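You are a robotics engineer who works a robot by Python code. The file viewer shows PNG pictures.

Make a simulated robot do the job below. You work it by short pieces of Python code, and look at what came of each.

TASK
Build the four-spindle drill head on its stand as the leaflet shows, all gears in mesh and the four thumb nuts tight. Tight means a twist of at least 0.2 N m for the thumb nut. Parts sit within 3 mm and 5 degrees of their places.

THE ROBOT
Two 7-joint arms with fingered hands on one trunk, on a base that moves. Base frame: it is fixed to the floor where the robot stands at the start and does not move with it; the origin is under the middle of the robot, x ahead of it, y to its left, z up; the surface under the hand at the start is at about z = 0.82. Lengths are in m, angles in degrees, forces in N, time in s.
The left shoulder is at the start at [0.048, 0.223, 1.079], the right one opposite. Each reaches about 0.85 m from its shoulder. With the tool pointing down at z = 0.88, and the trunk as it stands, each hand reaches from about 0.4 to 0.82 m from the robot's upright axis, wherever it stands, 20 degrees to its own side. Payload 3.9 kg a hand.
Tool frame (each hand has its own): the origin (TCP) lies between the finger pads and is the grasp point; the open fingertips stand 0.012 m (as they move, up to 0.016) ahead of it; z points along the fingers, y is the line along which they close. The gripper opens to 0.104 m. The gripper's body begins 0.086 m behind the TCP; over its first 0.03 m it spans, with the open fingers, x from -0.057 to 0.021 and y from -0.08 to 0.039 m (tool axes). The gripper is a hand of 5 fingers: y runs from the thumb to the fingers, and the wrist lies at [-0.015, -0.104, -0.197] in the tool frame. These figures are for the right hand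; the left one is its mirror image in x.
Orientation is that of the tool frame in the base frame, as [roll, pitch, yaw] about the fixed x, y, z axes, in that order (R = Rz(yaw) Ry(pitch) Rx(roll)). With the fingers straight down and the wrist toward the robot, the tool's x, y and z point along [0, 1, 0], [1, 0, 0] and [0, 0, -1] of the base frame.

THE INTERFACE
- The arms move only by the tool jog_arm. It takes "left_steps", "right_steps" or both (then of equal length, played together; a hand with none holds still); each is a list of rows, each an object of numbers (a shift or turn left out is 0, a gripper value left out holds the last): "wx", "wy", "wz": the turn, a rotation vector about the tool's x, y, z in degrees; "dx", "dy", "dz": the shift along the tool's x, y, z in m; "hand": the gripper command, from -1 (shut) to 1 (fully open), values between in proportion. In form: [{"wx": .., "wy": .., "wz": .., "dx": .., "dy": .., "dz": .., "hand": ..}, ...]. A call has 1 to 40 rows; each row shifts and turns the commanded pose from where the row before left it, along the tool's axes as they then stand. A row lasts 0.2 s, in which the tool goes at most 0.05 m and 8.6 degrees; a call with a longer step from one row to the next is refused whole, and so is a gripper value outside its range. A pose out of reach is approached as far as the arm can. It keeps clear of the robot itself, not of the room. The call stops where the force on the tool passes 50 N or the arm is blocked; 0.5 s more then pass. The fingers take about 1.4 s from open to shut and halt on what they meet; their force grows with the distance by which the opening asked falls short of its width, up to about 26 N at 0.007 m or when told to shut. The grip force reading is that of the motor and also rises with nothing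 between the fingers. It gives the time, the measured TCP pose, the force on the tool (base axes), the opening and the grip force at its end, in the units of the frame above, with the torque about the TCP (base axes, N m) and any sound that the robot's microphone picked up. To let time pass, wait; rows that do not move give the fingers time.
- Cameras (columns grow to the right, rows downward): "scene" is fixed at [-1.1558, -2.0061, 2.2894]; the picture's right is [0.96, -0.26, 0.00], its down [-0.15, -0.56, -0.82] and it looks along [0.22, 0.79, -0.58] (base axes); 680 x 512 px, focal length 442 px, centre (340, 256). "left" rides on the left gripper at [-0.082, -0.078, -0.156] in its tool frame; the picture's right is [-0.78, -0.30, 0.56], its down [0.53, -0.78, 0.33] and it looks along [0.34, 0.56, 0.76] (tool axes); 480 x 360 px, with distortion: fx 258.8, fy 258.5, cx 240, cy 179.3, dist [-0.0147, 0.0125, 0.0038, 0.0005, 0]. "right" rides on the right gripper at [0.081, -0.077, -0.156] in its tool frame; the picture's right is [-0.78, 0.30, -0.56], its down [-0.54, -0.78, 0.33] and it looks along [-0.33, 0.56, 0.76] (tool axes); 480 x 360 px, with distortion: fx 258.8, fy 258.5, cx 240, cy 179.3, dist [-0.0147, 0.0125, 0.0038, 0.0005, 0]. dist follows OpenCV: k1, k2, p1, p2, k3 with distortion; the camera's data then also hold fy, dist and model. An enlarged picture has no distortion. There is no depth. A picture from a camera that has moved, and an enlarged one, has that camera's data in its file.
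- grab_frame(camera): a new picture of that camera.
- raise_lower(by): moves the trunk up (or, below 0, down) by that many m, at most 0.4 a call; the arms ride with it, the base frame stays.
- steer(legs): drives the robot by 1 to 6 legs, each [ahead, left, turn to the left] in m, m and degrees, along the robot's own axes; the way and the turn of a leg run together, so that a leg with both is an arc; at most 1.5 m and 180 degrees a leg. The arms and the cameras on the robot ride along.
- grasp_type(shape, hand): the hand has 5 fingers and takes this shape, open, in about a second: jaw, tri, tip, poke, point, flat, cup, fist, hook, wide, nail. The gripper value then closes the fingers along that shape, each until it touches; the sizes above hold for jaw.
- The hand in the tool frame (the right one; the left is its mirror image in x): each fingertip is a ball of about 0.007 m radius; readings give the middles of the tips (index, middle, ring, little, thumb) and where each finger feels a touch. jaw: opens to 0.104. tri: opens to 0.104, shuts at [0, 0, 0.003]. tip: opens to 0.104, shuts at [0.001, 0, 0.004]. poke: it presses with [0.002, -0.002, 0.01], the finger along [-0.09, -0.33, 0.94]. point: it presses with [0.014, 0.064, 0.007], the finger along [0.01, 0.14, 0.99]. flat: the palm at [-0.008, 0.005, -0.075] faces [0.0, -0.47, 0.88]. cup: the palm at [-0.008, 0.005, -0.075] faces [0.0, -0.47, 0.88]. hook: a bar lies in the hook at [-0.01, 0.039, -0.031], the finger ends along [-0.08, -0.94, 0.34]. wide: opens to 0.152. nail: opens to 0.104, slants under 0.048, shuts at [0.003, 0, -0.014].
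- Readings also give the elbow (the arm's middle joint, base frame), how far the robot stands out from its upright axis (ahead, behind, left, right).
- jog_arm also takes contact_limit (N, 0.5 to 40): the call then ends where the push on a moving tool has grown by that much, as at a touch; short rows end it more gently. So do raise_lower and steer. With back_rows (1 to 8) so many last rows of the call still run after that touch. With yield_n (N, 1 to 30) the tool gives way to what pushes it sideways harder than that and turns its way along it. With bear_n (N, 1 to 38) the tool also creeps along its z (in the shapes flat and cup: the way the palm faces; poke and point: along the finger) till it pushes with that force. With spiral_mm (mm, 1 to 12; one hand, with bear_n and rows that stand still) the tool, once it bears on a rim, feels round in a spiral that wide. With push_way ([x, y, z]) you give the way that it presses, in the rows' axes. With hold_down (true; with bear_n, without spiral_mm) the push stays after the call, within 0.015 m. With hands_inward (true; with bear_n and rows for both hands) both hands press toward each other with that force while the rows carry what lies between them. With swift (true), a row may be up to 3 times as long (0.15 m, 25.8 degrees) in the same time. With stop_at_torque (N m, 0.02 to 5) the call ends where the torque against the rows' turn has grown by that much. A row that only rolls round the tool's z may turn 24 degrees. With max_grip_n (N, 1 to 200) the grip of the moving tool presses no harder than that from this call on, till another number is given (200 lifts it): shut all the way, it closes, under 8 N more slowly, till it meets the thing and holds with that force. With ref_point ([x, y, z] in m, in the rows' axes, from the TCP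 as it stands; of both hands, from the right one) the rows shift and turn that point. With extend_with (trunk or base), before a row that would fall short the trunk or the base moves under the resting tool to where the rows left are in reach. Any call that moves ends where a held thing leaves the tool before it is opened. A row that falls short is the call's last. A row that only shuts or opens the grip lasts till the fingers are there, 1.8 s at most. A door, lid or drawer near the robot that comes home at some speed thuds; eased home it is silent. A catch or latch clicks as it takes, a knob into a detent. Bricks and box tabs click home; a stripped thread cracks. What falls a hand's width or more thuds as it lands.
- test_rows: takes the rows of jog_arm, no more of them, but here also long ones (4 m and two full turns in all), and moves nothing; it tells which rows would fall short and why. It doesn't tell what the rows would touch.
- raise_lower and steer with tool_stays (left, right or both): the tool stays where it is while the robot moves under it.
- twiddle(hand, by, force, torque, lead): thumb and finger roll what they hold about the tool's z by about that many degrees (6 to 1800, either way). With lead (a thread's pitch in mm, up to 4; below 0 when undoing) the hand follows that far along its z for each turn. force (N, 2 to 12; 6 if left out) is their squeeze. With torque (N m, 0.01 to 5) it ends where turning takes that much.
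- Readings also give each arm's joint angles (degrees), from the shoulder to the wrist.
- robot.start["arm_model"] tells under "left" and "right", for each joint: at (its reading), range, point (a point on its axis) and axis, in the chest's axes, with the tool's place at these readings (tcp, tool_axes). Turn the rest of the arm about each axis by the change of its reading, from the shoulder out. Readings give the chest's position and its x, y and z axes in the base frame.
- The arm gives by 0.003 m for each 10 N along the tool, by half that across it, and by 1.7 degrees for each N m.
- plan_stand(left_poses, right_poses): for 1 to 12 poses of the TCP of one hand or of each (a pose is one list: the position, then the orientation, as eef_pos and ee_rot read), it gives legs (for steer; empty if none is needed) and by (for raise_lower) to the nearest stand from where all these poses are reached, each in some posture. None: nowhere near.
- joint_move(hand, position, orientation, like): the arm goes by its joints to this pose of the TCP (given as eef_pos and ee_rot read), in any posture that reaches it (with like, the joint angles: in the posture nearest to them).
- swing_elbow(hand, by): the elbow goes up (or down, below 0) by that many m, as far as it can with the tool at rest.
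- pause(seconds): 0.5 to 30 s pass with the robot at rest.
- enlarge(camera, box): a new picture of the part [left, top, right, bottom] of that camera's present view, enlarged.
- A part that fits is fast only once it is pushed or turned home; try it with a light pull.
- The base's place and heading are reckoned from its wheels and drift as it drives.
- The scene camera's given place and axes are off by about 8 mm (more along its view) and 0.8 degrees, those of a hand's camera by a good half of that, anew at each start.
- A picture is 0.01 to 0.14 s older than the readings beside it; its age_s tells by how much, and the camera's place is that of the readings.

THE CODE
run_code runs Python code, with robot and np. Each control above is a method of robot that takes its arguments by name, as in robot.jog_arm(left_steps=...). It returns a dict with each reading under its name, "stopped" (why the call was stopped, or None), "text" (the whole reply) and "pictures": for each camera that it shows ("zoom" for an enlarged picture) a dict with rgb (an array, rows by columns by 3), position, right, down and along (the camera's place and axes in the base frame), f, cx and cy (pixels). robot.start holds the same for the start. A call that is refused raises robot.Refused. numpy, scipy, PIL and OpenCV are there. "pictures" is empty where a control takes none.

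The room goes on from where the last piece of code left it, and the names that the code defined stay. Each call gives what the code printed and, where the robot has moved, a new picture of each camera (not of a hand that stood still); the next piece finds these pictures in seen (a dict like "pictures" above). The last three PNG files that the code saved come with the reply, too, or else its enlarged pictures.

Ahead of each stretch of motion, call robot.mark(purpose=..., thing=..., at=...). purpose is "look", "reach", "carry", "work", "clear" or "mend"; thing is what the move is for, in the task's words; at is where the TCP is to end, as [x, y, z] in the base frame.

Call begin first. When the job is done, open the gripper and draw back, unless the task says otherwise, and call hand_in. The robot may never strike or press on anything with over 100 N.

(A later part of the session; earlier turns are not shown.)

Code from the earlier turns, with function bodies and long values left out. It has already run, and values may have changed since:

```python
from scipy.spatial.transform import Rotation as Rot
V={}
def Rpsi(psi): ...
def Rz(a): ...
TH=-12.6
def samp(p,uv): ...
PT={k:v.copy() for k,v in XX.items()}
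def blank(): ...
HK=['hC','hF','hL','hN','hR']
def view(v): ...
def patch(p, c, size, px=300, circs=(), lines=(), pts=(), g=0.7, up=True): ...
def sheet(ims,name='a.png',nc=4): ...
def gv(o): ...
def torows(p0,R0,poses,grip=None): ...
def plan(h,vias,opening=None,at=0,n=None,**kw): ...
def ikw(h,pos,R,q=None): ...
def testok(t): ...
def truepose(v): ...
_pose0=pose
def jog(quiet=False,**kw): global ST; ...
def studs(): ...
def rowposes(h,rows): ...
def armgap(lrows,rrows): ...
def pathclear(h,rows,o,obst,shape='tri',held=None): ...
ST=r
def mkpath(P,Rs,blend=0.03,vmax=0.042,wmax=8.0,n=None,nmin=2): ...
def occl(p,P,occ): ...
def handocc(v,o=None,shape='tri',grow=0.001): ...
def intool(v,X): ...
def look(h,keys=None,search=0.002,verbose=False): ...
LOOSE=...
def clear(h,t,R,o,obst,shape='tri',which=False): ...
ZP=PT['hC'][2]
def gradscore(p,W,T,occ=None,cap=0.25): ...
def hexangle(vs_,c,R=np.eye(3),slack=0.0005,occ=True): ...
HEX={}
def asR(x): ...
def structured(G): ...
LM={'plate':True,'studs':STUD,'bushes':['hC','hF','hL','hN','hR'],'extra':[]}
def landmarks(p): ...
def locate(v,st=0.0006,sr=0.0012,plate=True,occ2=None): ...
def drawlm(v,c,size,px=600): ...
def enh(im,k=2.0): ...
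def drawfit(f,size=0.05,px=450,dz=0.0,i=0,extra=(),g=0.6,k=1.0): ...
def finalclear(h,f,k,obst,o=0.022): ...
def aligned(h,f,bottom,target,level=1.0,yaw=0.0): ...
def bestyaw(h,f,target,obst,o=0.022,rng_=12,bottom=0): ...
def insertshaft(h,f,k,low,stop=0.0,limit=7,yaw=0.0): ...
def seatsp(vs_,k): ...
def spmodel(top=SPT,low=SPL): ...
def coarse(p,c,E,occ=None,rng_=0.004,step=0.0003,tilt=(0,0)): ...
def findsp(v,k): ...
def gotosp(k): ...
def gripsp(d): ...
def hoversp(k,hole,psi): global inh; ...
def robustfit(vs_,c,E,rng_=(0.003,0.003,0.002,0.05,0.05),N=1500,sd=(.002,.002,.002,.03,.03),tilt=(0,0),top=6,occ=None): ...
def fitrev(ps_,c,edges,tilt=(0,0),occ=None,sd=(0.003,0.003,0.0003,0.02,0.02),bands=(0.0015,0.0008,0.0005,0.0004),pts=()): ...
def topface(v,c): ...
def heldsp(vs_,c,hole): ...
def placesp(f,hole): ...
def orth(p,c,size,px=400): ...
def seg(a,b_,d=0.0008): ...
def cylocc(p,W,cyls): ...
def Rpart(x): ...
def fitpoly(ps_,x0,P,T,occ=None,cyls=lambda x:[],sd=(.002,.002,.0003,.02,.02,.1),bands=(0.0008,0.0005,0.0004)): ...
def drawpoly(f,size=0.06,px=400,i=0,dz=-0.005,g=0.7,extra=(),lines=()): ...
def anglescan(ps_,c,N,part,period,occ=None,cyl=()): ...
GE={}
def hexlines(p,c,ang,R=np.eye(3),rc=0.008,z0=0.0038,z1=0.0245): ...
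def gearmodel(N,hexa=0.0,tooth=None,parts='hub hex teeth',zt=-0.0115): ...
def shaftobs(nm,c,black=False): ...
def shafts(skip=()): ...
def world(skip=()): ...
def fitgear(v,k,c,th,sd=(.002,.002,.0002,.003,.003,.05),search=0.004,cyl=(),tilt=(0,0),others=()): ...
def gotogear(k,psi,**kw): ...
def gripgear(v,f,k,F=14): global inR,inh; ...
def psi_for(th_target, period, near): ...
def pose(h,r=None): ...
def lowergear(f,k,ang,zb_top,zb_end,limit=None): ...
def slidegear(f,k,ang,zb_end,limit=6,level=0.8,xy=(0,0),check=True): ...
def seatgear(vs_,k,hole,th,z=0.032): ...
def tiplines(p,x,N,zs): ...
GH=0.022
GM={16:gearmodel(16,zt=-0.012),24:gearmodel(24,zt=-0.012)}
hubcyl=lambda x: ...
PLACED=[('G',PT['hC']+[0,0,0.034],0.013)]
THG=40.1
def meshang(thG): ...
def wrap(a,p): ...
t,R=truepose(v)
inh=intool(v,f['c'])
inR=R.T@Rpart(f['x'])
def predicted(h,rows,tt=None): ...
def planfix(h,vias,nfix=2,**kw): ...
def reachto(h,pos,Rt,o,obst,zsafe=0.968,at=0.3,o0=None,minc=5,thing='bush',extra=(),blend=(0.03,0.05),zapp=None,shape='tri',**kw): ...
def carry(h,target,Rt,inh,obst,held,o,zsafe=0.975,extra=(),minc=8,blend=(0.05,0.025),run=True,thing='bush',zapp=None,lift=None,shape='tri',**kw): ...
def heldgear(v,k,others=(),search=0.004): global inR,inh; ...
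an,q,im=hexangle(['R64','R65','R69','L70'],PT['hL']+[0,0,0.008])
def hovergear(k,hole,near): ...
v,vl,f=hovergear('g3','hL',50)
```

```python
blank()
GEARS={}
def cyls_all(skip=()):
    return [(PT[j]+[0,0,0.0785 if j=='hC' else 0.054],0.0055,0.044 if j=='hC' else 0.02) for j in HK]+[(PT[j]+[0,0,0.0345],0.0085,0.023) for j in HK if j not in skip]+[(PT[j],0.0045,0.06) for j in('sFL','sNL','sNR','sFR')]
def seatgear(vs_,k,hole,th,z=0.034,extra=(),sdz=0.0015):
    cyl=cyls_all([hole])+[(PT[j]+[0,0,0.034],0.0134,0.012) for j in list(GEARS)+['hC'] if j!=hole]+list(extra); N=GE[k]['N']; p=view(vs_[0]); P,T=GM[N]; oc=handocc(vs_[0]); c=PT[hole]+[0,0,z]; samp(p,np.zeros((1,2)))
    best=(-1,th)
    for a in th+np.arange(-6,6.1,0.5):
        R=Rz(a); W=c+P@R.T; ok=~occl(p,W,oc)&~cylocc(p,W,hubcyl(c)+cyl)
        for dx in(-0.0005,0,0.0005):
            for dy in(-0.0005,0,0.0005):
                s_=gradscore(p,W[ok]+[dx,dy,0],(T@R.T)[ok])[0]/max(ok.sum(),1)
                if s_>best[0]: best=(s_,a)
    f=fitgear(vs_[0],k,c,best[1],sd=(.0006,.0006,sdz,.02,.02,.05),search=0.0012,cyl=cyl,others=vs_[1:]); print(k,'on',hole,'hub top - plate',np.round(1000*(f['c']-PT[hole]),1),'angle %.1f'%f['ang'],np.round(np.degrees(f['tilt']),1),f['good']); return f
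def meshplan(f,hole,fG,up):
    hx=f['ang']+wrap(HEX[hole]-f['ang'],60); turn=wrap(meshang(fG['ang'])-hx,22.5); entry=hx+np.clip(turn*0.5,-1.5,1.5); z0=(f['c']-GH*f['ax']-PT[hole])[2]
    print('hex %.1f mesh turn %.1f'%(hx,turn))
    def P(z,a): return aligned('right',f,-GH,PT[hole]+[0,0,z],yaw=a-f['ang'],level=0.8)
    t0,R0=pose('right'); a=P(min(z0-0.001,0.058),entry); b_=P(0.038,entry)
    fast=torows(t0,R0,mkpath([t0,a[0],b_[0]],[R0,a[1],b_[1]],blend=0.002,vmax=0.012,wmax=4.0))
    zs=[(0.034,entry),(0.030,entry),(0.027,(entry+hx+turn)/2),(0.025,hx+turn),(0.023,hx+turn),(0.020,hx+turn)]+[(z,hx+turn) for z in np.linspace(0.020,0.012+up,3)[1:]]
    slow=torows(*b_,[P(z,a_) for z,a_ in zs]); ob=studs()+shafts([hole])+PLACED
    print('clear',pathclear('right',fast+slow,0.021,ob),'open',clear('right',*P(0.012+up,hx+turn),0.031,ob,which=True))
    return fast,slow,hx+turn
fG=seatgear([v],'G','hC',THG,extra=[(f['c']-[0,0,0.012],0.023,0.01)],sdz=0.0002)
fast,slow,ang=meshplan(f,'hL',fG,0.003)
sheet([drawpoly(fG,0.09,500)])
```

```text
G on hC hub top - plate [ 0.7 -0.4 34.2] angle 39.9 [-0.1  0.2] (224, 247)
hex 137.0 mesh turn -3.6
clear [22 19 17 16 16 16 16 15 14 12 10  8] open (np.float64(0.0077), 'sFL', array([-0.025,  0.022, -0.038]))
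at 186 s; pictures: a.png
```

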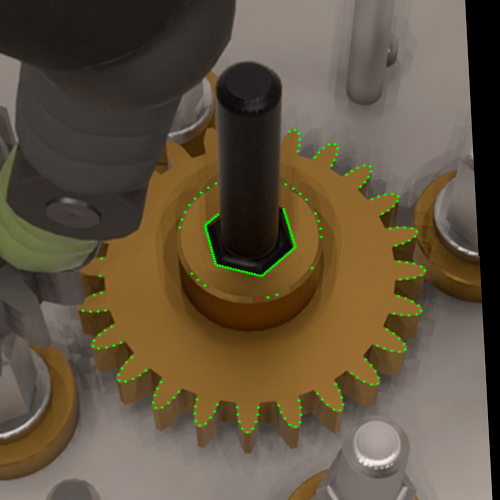

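```python
blank()
fast,slow,ang=meshplan(f,'hL',fG,0.001)
robot.mark(purpose='carry',thing='spindle gear',at=list(map(float,PT['hL']+[0,0,0.035])))
r=jog(right_steps=fast+slow,contact_limit=6)
v=look('right'); vl=look('left'); f=heldgear(v,'g3',[vl],search=0.002); print('bottom - hole',f['c']-GH*f['ax']-PT['hL'])
sheet([drawpoly(f,0.09,500),drawpoly(f,0.09,500,i=1,dz=-0.01)])
```

```text
hex 137.0 mesh turn -3.6
clear [22 19 17 16 16 16 16 15 14 12  9  6] open (np.float64(0.006), 'sFL', array([-0.025,  0.022, -0.038]))
t=188.8 stopped=None
 r pos=[0.4208, -0.2799, 0.9203] rot=[179.4, 1.2, 125.9] F=[-1.6, -1.2, -0.5] M=[-0.03, 0.08, -0.02] open=0.0174 grip=13.3 q=[105, 24, -112, 105, 70, -39, 41]
  right_touch: [[0.0055, 0.0085, 0.0034], [-0.0072, 0.0088, 0.0034], None, None, [-0.0002, -0.0159, 0.004]]
  right joints allow a turn about the tool's z of: [160.0, -170.0]
R75 0 points rms 0.00 edges 232/435 dv [-0. -0. -0.  0.  0.  0.]
L76 7 points rms 0.09 edges 376/501 dv [-0.   1.2  0.5  0.4 -1.   1.6]
held gear angle 134.6 tilt [-0.3  1.2] (153, 199) in hand [ 0.0002 -0.0022 -0.0005] was [ 0.001  -0.0018 -0.0005]
bottom - hole [0.0002 0.0005 0.0138]
at 189 s; pictures: scene, right, a.png
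```

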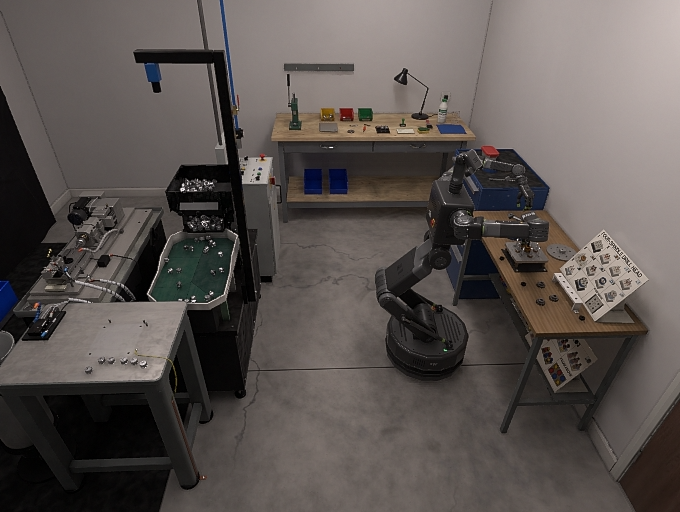

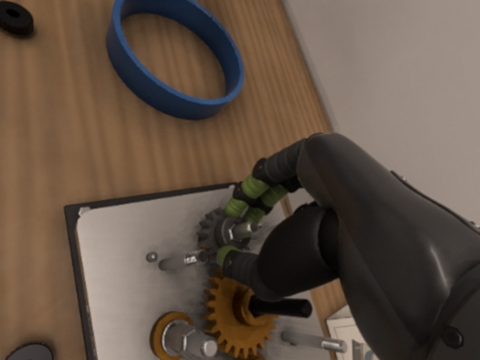

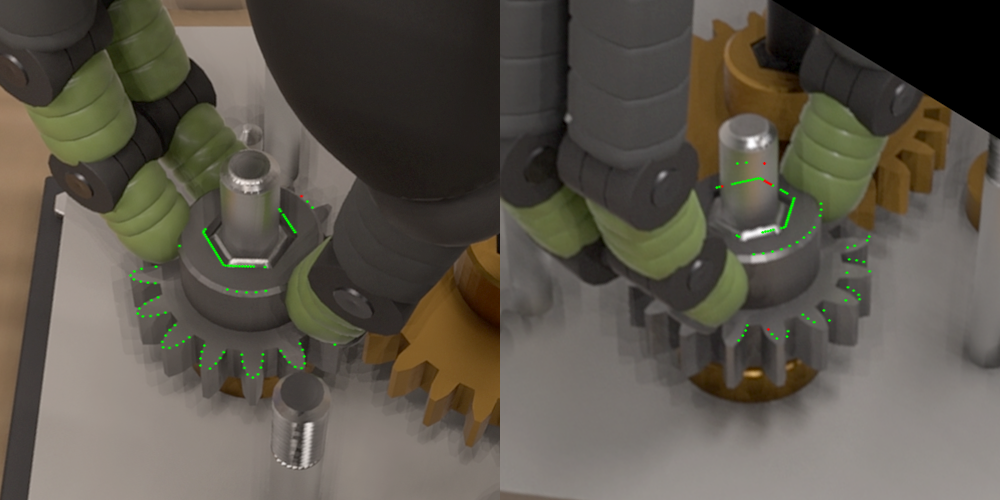

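```python
blank()
def releasegear(k,hole,th,o=0.034):
    robot.mark(purpose='clear',thing='spindle gear',at=list(map(float,PT[hole]+[0,0,0.036])))
    r=jog(right_steps=[dict(hand=gv(o))]); v=look('right'); vl=look('left')
    f=seatgear([v,vl] if hole in('hL','hF') else [v],k,hole,th); GEARS[hole]=k; GE[k]['th']=f['ang']; PLACED.append((k,PT[hole]+[0,0,0.034],0.013)); LM['bushes'].remove(hole)
    return f
f1=releasegear('g3','hL',f['ang']); im0=drawpoly(f1,0.08,400)
assert (f1['c']-PT['hL'])[2]<0.037
v,f,d=gotogear('g1',TH+5.0)
sheet([im0,drawpoly(f,0.065,400)])
```

```text
t=190.4 stopped=None
 r pos=[0.421, -0.2798, 0.9202] rot=[179.3, 1.2, 125.9] F=[-0.4, -0.2, 0.2] M=[0.01, 0.03, 0.02] open=0.0341 grip=0.0 q=[105, 24, -112, 105, 70, -39, 42]
  left_mean force: [-0.19, 0.11, -0.07]
  right_mean force: [-0.4, -0.22, -0.25]
  right joints allow a turn about the tool's z of: [160.0, -170.0]
R77 0 points rms 0.00 edges 404/467 dv [-0.1  0.4  0.2 -0.1  0.  -0.4]
L78 7 points rms 0.10 edges 377/497 dv [-0.1  1.1  0.5  0.5 -1.1  1.7]
g3 on hL hub top - plate [ 0.4  0.8 34.2] angle 135.4 [-0.4 -0.5] (218, 318)
drift [ 0.5 -0.1 -0.5]
17 True arm gap 175 clear [ 1  5 13 19 12 10 27 36 69 96 96 95 88 67 45 32 29]
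t=194.8 stopped=None
 r pos=[0.273, -0.6735, 0.8435] rot=[-179.9, -0.3, 82.6] F=[-0.3, -0.1, 0.4] M=[-0.02, 0.01, -0.02] open=0.0411 grip=0.1 q=[101, 84, -123, 112, 58, -35, 38]
  right joints allow a turn about the tool's z of: [140.0, -10.0]
R79 0 points rms 0.00 edges - dv [0. 0. 0. 0. 0. 0.]
g1 [ 0.2743 -0.6749  0.8414] angle 142.3 (178, 236) in tool [-0.0013  0.0011  0.0041]
at 195 s; pictures: scene, right, a.png
```

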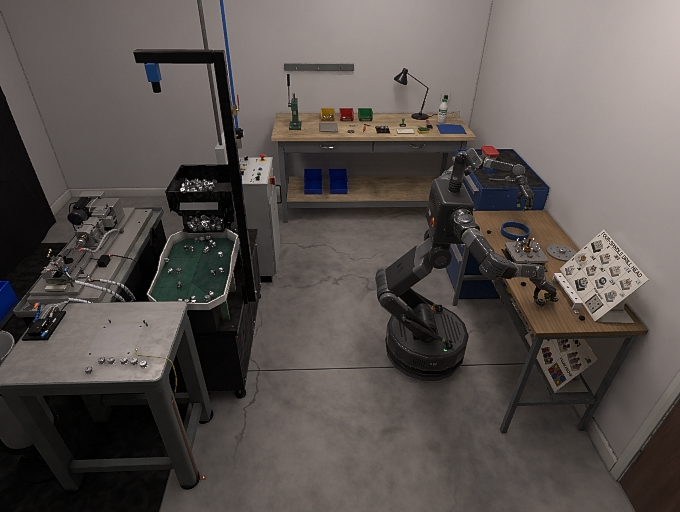

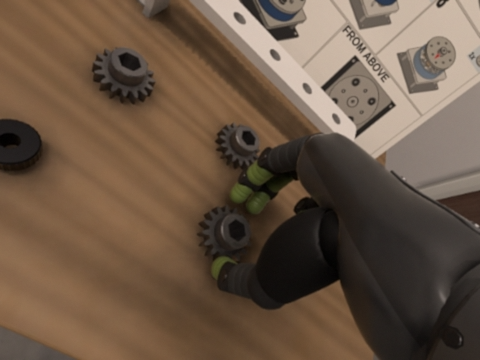

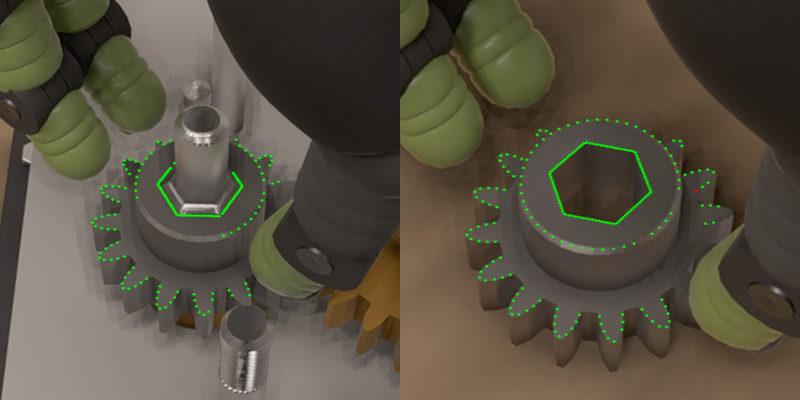

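```python
blank()
GOFF=np.array([0,0.0012,0.0008])
def gripgear(v,f,k,F=14):
    global inh,inR
    t,R=truepose(v); d=intool(v,f['c']); dz=0.4*(V[v]['tcp'][0][2]-t[2]); e=d+[0,0,dz]-GOFF; print('move',e)
    rows=[dict(dx=float(e[0]*0.7),dy=float(e[1]*0.7),dz=float(e[2]*0.3),hand=gv(0.031)),dict(dx=float(e[0]*0.3),dy=float(e[1]*0.3),dz=float(e[2]*0.4)),dict(dz=float(e[2]*0.3))]
    r=jog(right_steps=rows+[dict(hand=-1)],max_grip_n=F); print(np.array(r['right_fingertips'])[[0,1,4]])
    v=look('right'); f=fitgear(v,k,f['c'],f['ang'],search=0.005,sd=(.002,.002,.0003,.02,.02,.08)); t,R=truepose(v); inh=intool(v,f['c']); inR=R.T@Rpart(f['x'])
    print('held',f['c'],'angle %.1f'%f['ang'],np.round(np.degrees(f['tilt']),1),f['good'],'in hand',inh)
    assert r['right_gripper_force']>5 and 0.015<r['right_opening']<0.026 and f['good'][0]>0.7*f['good'][1] and np.abs(np.degrees(f['tilt'])).max()<4
    return v,f
an,q,im=hexangle(['R58','R65','R67','L78'],PT['hF']+[0,0,0.008]); print('hex F',an,q,HEX['hF'])
v,f=gripgear(v,f,'g1',13); im0=drawpoly(f,0.065,500)
v,vl,f=hovergear('g1','hF',43)
fG=seatgear([v],'G','hC',THG,extra=[(f['c']-[0,0,0.012],0.023,0.01)],sdz=0.0002)
fast,slow,ang=meshplan(f,'hF',fG,0.001)
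sheet([im0,drawpoly(f,0.11,500,dz=-0.025,lines=hexlines(view(v),PT['hF']+[0,0,0.008],HEX['hF'])),drawpoly(fG,0.09,500)])
```

```text
hex F 12.071605312574317 1.0226372994044823 0.8620883245591806
move [-0.0013 -0.0001  0.0025]
t=196.5 stopped=None
 r pos=[0.2728, -0.6754, 0.8408] rot=[-179.9, -0.3, 82.6] F=[-0.7, -0.2, 0.5] M=[0.01, -0.02, 0.01] open=0.0210 grip=7.6 q=[101, 84, -123, 112, 58, -34, 38]
  right_touch: [[0.0071, 0.0108, 0.0044], [-0.0046, 0.0114, 0.0031], None, None, [0.0006, -0.0131, 0.0039]]
  right joints allow a turn about the tool's z of: [140.0, -10.0]
[[ 0.0082  0.0149  0.0041]
 [-0.009   0.0156  0.0023]
 [-0.0004 -0.0195  0.0025]]
R80 0 points rms 0.00 edges - dv [0. 0. 0. 0. 0. 0.]
held [ 0.2739 -0.6739  0.8418] angle 143.2 [-0.1 -0.4] (151, 192) in hand [0.0004 0.0002 0.0011]
yaw 42.80223500346824
drift [-0.2  0.1 -0.2]
16 True arm gap 223 clear [ 35  40  48  71 103 130 134 127 122  87  58  39  31  24  15   8]
t=200.9 stopped=None
 r pos=[0.4574, -0.3433, 0.9709] rot=[-179.9, -0.1, 119.9] F=[-0.5, 0.3, -0.7] M=[-0.02, -0.01, 0.02] open=0.0188 grip=12.9 q=[106, 31, -106, 98, 84, -45, 27]
  right_touch: [[0.0065, 0.0108, 0.0035], [-0.007, 0.0097, 0.0034], None, None, [0.0009, -0.013, 0.0026]]
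  right joints allow a turn about the tool's z of: [180.0, -120.0]
R81 3 points rms 0.06 edges 629/715 dv [-0.1  1.2 -0.2  0.3  0.1  1.1]
L82 7 points rms 0.07 edges 447/476 dv [ 0.  -0.1  0.  -0.2  0.9 -0.7]
held gear angle -179.5 tilt [-0.1  0.4] (152, 175) in hand [ 0.0007 -0.0002  0.0002] was [0.0004 0.0002 0.0011]
bottom - hole [-0.0001 -0.0008  0.0637]
G on hC hub top - plate [ 0.6 -0.3 34.2] angle 40.1 [0.2 0.2] (278, 298)
hex -179.1 mesh turn -2.7
clear [24 21 18 17 16 15 15 14 14 14 13 13] open (np.float64(0.0131), 'G', array([ 0.   , -0.028, -0.005]))
at 201 s; pictures: scene, right, a.png
```

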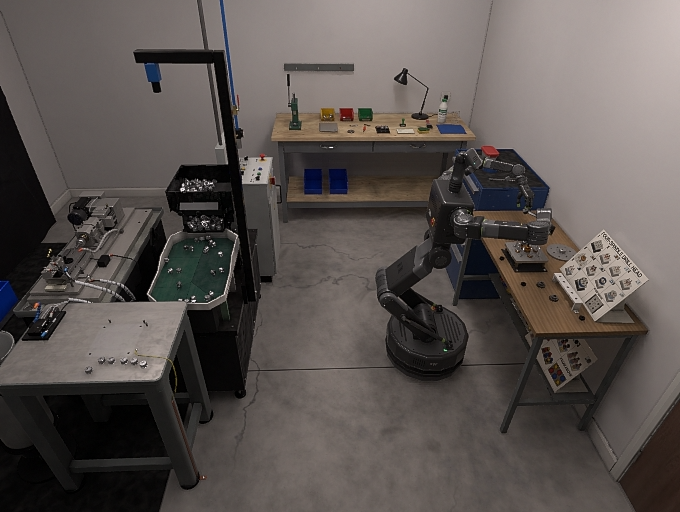

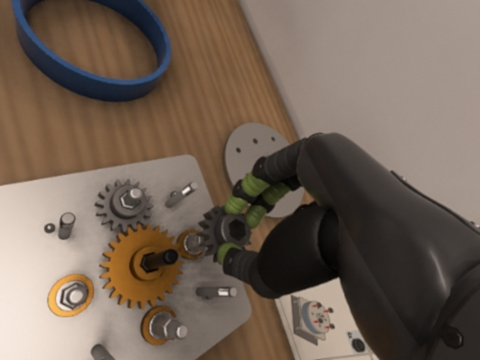

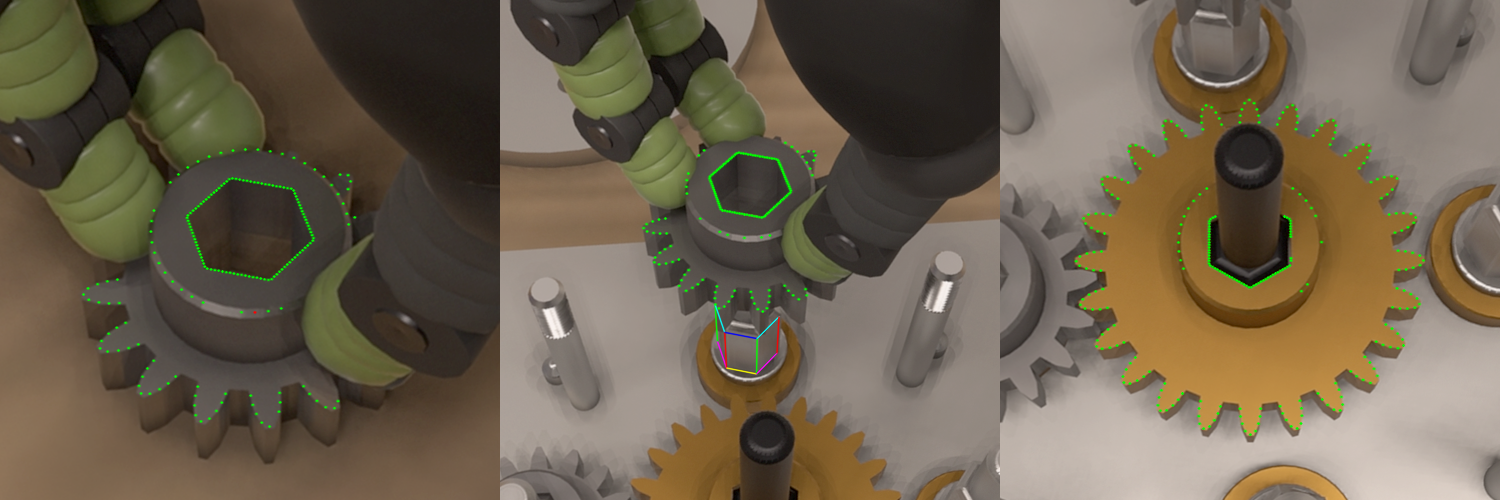

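```python
blank()
an,q,im=hexangle([v,vl],PT['hF']+[0,0,0.008]); print(an,q)
an2,q2,im2=hexangle([vl],PT['hF']+[0,0,0.008]); print(an2,q2)
for k in('hN','hR'): a_,q_,i_=hexangle([v],PT[k]+[0,0,0.008]); print(k,a_,q_,HEX[k]); im+=i_
sheet(im)
```

```text
2.5738560135016413 1.0987713605986669
55.692294153834744 1.096629221926457
hN 53.5 1.158459998322678 56.21825972836198
hR 2.245661663779879 1.0502779830938975 6.166047017337039
at 201 s; pictures: a.png
```

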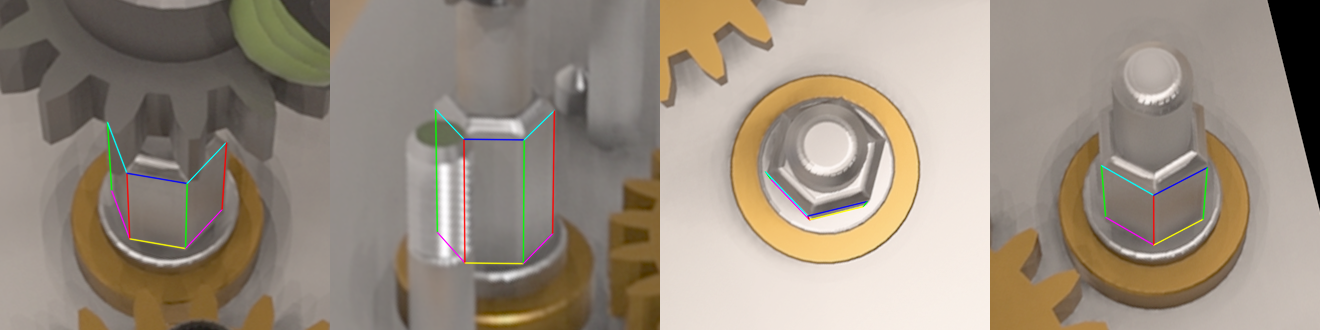

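```python
blank()
robot.mark(purpose='carry',thing='spindle gear',at=list(map(float,PT['hF']+[0,0,0.035])))
r=jog(right_steps=fast+slow,contact_limit=6)
v=look('right'); f=heldgear(v,'g1',search=0.002); db=f['c']-GH*f['ax']-PT['hF']; print('bottom - hole',db); sheet([drawpoly(f,0.09,500)])
assert r['stopped'] is None and db[2]<0.017
f1=releasegear('g1','hF',f['ang']); im0=drawpoly(f1,0.08,400); sheet([im0])
assert (f1['c']-PT['hF'])[2]<0.037
# choose gear and yaw for the near spindle
HEX['hN']=55.5; HEX['hR']=5.0
for g_ in('g0','g2'):
    for k in('hN','hR'):
        for pp in {'hN':[-40,36],'hR':[-48,50]}[k]:
            for j in range(3):
                th=HEX[k]+60*j; turn=wrap(meshang(THG)-th,22.5); pk=wrap(pp-(th+turn-GE[g_]['th'])-20,180)+20; R=Rpsi(TH+pk); t=PT[g_]-R@GOFF
                cl=clear('right',t,R,0.042,world([g_])); s_=ikw('right',t,R); mg=s_[2] if s_[1]<.002 else -1
                if cl>0.004 and mg>12: print(g_,k,'place',pp,'turn %.1f pick %.1f clear %d margin %d'%(turn,pk,cl*1000,mg))
```

```text
t=204.3 stopped=stopped in row 12 (right hand): the force on the tool changed by as much as was asked; the commanded pose now lies on the row's line, as far along as the tool got
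 r pos=[0.4565, -0.3421, 0.9252] rot=[-180.0, 0.1, 117.8] F=[0.3, 0.2, 1.1] M=[-0.05, 0.08, -0.04] open=0.0191 grip=13.0 q=[101, 30, -108, 98, 75, -42, 34]
  right_touch: [[0.0068, 0.011, 0.0047], [-0.0069, 0.0106, 0.003], None, None, [0.0002, -0.0129, 0.003]]
  right joints allow a turn about the tool's z of: [180.0, -120.0]
  stopped in row 12 (right hand): the force on the tool changed by as much as was asked; the commanded pose now lies on the row's line, as far along as the tool got
R83 3 points rms 0.08 edges 472/546 dv [ 0.4  0.9 -1.2 -1.4  0.3 -1.3]
held gear angle 180.9 tilt [2.4 2.8] (92, 119) in hand [-0.0002  0.0005  0.0007] was [0.0004 0.0002 0.0011]
bottom - hole [-0.0001  0.0012  0.0192]
Traceback (most recent call last):
  File "code109", line 6, in <module>
    assert r['stopped'] is None and db[2]<0.017
           ^^^^^^^^^^^^^^^^^^^^^^^^^^^^^^^^^^^^
AssertionError
at 204 s; pictures: scene, right, a.png
```

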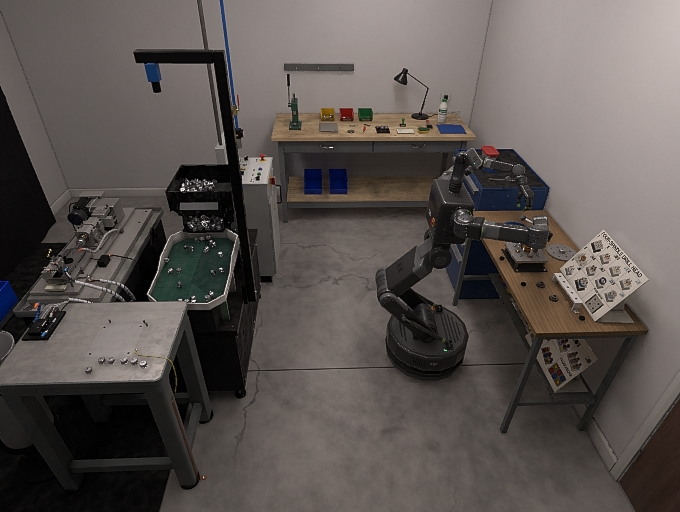

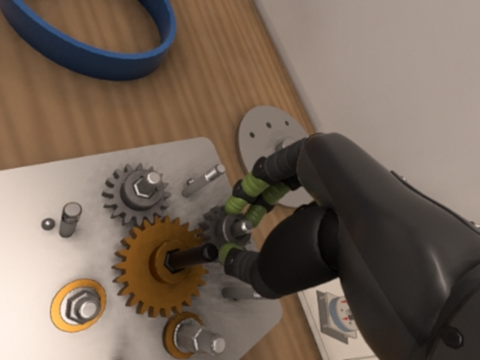

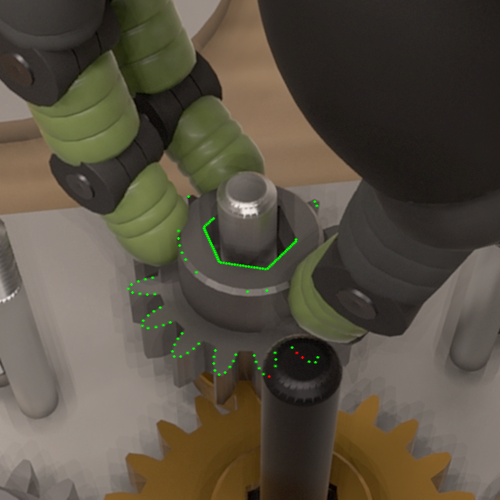

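```python
blank()
vl=look('left')
fG=seatgear([v],'G','hC',THG,extra=[(f['c']-[0,0,0.012],0.023,0.01)],sdz=0.0002); print('mesh angle',f['ang']+wrap(meshang(fG['ang'])-f['ang'],22.5))
m=PT['hC']*0.4+PT['hF']*0.6+[0,0,0.022]
sheet([patch(view(v),m,0.04,550,g=0.6),patch(view(vl),m,0.07,550,g=0.6)])
```

```text
L84 7 points rms 0.06 edges 404/468 dv [ 0.1 -0.2 -0.1 -0.1  0.9 -0.7]
G on hC hub top - plate [ 1.5 -0.5 34.1] angle 40.5 [0.4 2.3] (165, 236)
mesh angle 177.59062691802868
at 204 s; pictures: a.png
```

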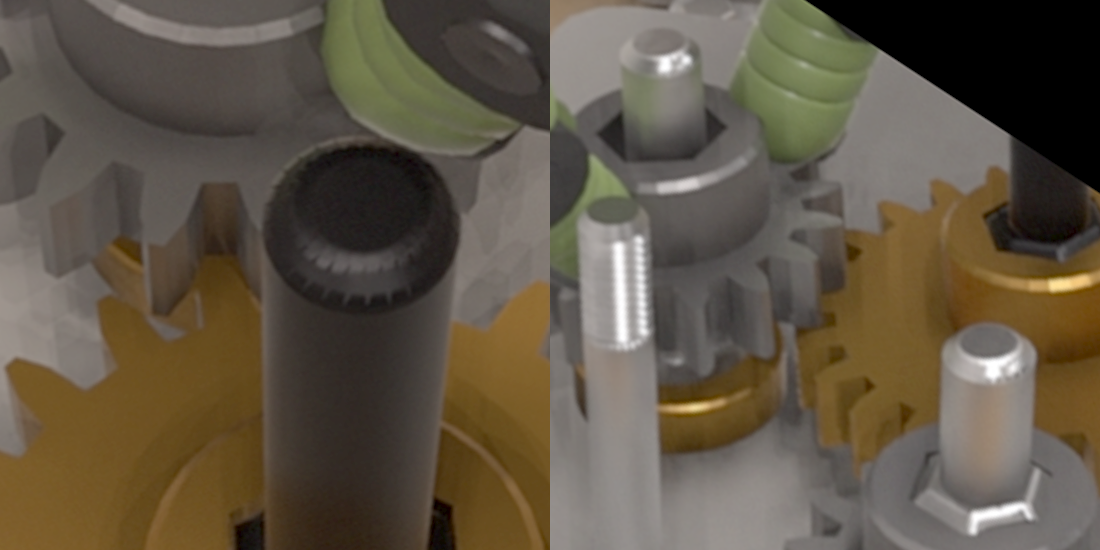

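```python
blank()
robot.mark(purpose='work',thing='spindle gear',at=list(map(float,PT['hF']+[0,0,0.046])))
r=jog(right_steps=[dict(dz=-0.0025),dict(wz=2.5),dict(wz=2.5)],ref_point=list(map(float,intool(v,f['c']))))
v=look('right'); inR=truepose(v)[1].T@Rz(179.0); f=heldgear(v,'g1',search=0.002); print('bottom - hole',f['c']-GH*f['ax']-PT['hF'])
fG=seatgear([v],'G','hC',THG,extra=[(f['c']-[0,0,0.012],0.023,0.01)],sdz=0.0002); print('mesh angle',f['ang']+wrap(meshang(fG['ang'])-f['ang'],22.5))
sheet([drawpoly(f,0.07,550,dz=-0.012),patch(view(v),m,0.04,550,g=0.6)['rgb']])
```

```text
t=205.2 stopped=None
 r pos=[0.4567, -0.3425, 0.9278] rot=[179.7, 0.0, 113.0] F=[0.8, -0.3, -2.5] M=[-0.01, 0.03, 0.01] open=0.0190 grip=13.0 q=[101, 30, -108, 100, 70, -45, 43]
  right_touch: [[0.0069, 0.0102, 0.004], [-0.0061, 0.0101, 0.0054], None, None, [-0.0001, -0.0131, 0.0027]]
  right joints allow a turn about the tool's z of: [170.0, -130.0]
R85 3 points rms 0.04 edges 462/539 dv [-0.7  0.2 -0.3 -0.7  1.5 -2.4]
held gear angle 179.9 tilt [3.1 0.8] (56, 109) in hand [0.0003 0.0004 0.0011] was [0.0004 0.0002 0.0011]
bottom - hole [-0.0004  0.0016  0.0211]
G on hC hub top - plate [ 0.2 -0.  34.3] angle 40.1 [0.2 0. ] (260, 294)
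mesh angle 178.18575015099492
at 205 s; pictures: scene, right, a.png
```

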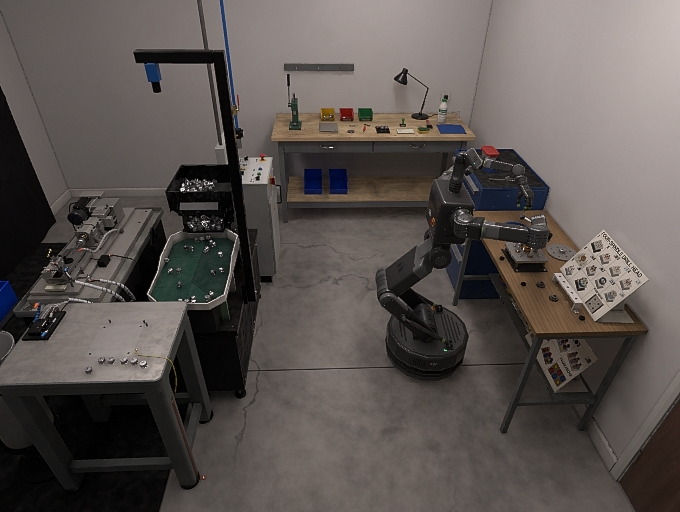

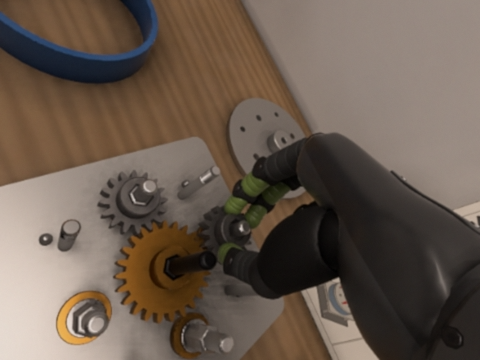

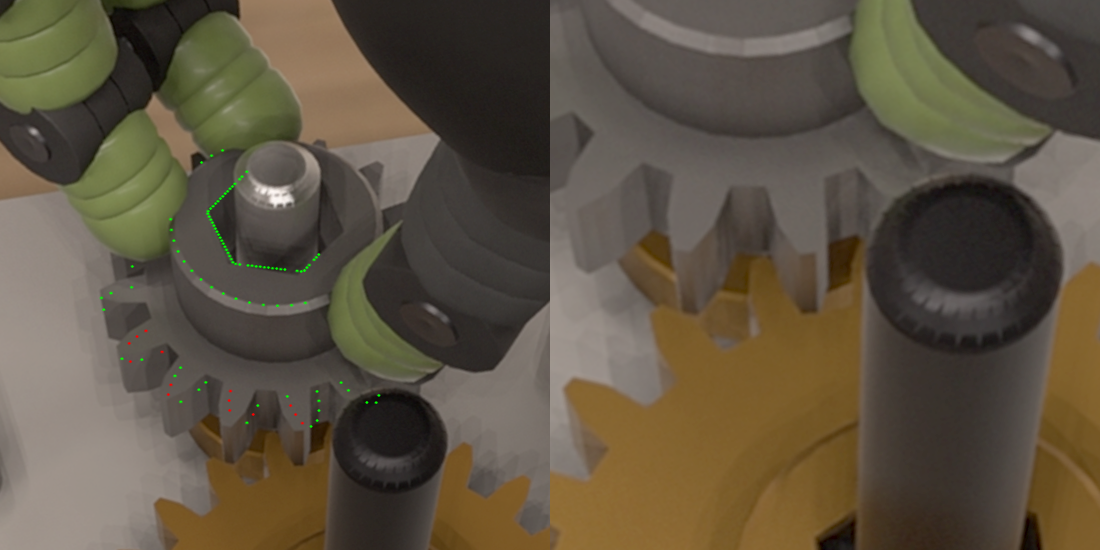

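```python
blank()
def heldgear2(v,k,c,th,others=(),cyl=(),dang=8,sdz=0.0004,search=0.0012):
    N=GE[k]['N']; P,T=GM[N]; p=view(v); oc=handocc(v,o=0.024,grow=0); samp(p,np.zeros((1,2))); c=np.array(c); cands=[]; g=np.arange(-search,search+1e-9,0.0004)
    for a in th+np.arange(-dang,dang+.1,1.0):
        R=Rz(a); W=c+P@R.T; ok=~occl(p,W,oc)&~cylocc(p,W,hubcyl(c)+list(cyl)); Wk,Tk=W[ok],(T@R.T)[ok]
        cands.append(max((gradscore(p,Wk+[i,j,0],Tk,cap=0.12)[0]/len(Wk),i,j,a) for i in g for j in g))
    out=[]
    for s_,i,j,a in sorted(cands)[::-1][:4]:
        f=fitpoly([p]+[view(x) for x in others],[*(c+[i,j,0]),0,0,np.radians(a)],P,T,occ=[oc]*(1+len(others)),cyls=lambda x:hubcyl(x)+list(cyl),sd=(.002,.002,sdz,.03,.03,.06)); out.append(f)
    f=max(out,key=lambda f:f['good'][0]); print('held gear angle %.1f'%f['ang'],'tilt',np.round(np.degrees(f['tilt']),1),f['good'],'in hand',intool(v,f['c']),[round(o['ang'],1) for o in out]); return f
t,R=truepose(v); f=heldgear2(v,'g1',t+R@[0.0002,0.0003,0.0005],177,cyl=cyls_all(['hF'])); print('bottom - hole',f['c']-GH*f['ax']-PT['hF'])
t,R=truepose('R83'); f83=heldgear2('R83','g1',t+R@[0.0002,0.0003,0.0005],180,cyl=cyls_all(['hF']))
sheet([drawpoly(f,0.07,550,dz=-0.012),drawpoly(f83,0.07,550,dz=-0.012)])
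```

```text
held gear angle 174.1 tilt [-0.9 -0.3] (120, 139) in hand [ 0.0007 -0.0002  0.0002] [np.float64(174.1), np.float64(174.1), np.float64(174.1), np.float64(175.1)]
bottom - hole [-0.0007  0.0003  0.022 ]
held gear angle 180.4 tilt [1.5 2.6] (107, 133) in hand [-0.      0.0003  0.0003] [np.float64(180.4), np.float64(180.5), np.float64(180.3), np.float64(181.8)]
at 205 s; pictures: a.png
```

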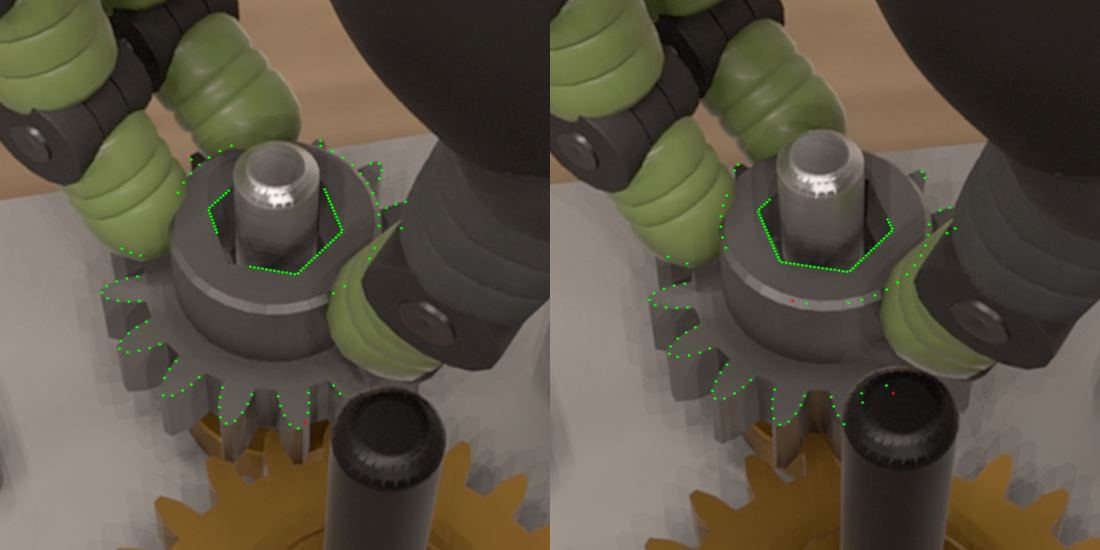

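```python
blank()
def meshstate(f,fG,hole):
    # phase error (deg of the small gear) and centre distance from the measured centres and angles
    cs=f['c']-0.017*f['ax']; cb=fG['c']-0.017*fG['ax']; d=(cs-cb)[:2]; al=np.degrees(np.arctan2(d[1],d[0]))
    return wrap(f['ang']-(2.5*al+180-1.5*fG['ang']),22.5),np.linalg.norm(d)
print(meshstate(f,fG,'hF'))
u=(PT['hF']-PT['hC'])/0.05; cb=fG['c'].copy(); cb[2]=ZP; tgt=cb+u*0.0501
def P(z): return aligned('right',f,-GH,tgt+[0,0,z],yaw=wrap(meshang(fG['ang'])-f['ang'],22.5),level=0.6)
r=jog(right_steps=torows(*pose('right'),[P(0.0235),P(0.0235)]))
v=look('right'); t,R=truepose(v); f=heldgear2(v,'g1',t+R@[0.0005,0,0.0003],178,cyl=cyls_all(['hF']),dang=4); print('bottom - hole',f['c']-GH*f['ax']-PT['hF'])
fG=seatgear([v],'G','hC',THG,extra=[(f['c']-[0,0,0.012],0.023,0.01)],sdz=0.0002); print(meshstate(f,fG,'hF'))
sheet([drawpoly(f,0.07,550,dz=-0.012),patch(view(v),m,0.04,550,g=0.6)['rgb']])
```

```text
(np.float64(-4.268497436283894), np.float64(0.04905496580265998))
t=206.1 stopped=None
 r pos=[0.458, -0.3429, 0.9288] rot=[179.8, -0.6, 116.7] F=[0.1, 0.3, -1.4] M=[0.04, 0.01, 0.02] open=0.0190 grip=12.8 q=[101, 30, -108, 98, 74, -43, 36]
  right_touch: [[0.0071, 0.0111, 0.004], [-0.0063, 0.0099, 0.0032], None, None, [-0.0002, -0.0125, 0.003]]
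  right joints allow a turn about the tool's z of: [180.0, -120.0]
R86 3 points rms 0.08 edges 468/543 dv [-1.   1.  -0.3 -0.5 -0.1 -0.7]
held gear angle 177.3 tilt [-0.1  0.1] (147, 169) in hand [ 0.0009 -0.0003 -0.    ] [np.float64(177.3), np.float64(177.3), np.float64(177.3), np.float64(177.3)]
bottom - hole [0.0001 0.0002 0.0232]
G on hC hub top - plate [ 0.2 -0.  34.3] angle 40.1 [0.3 0.1] (256, 294)
(np.float64(-1.2052489328421814), np.float64(0.049909633801293665))
at 206 s; pictures: scene, right, a.png
```

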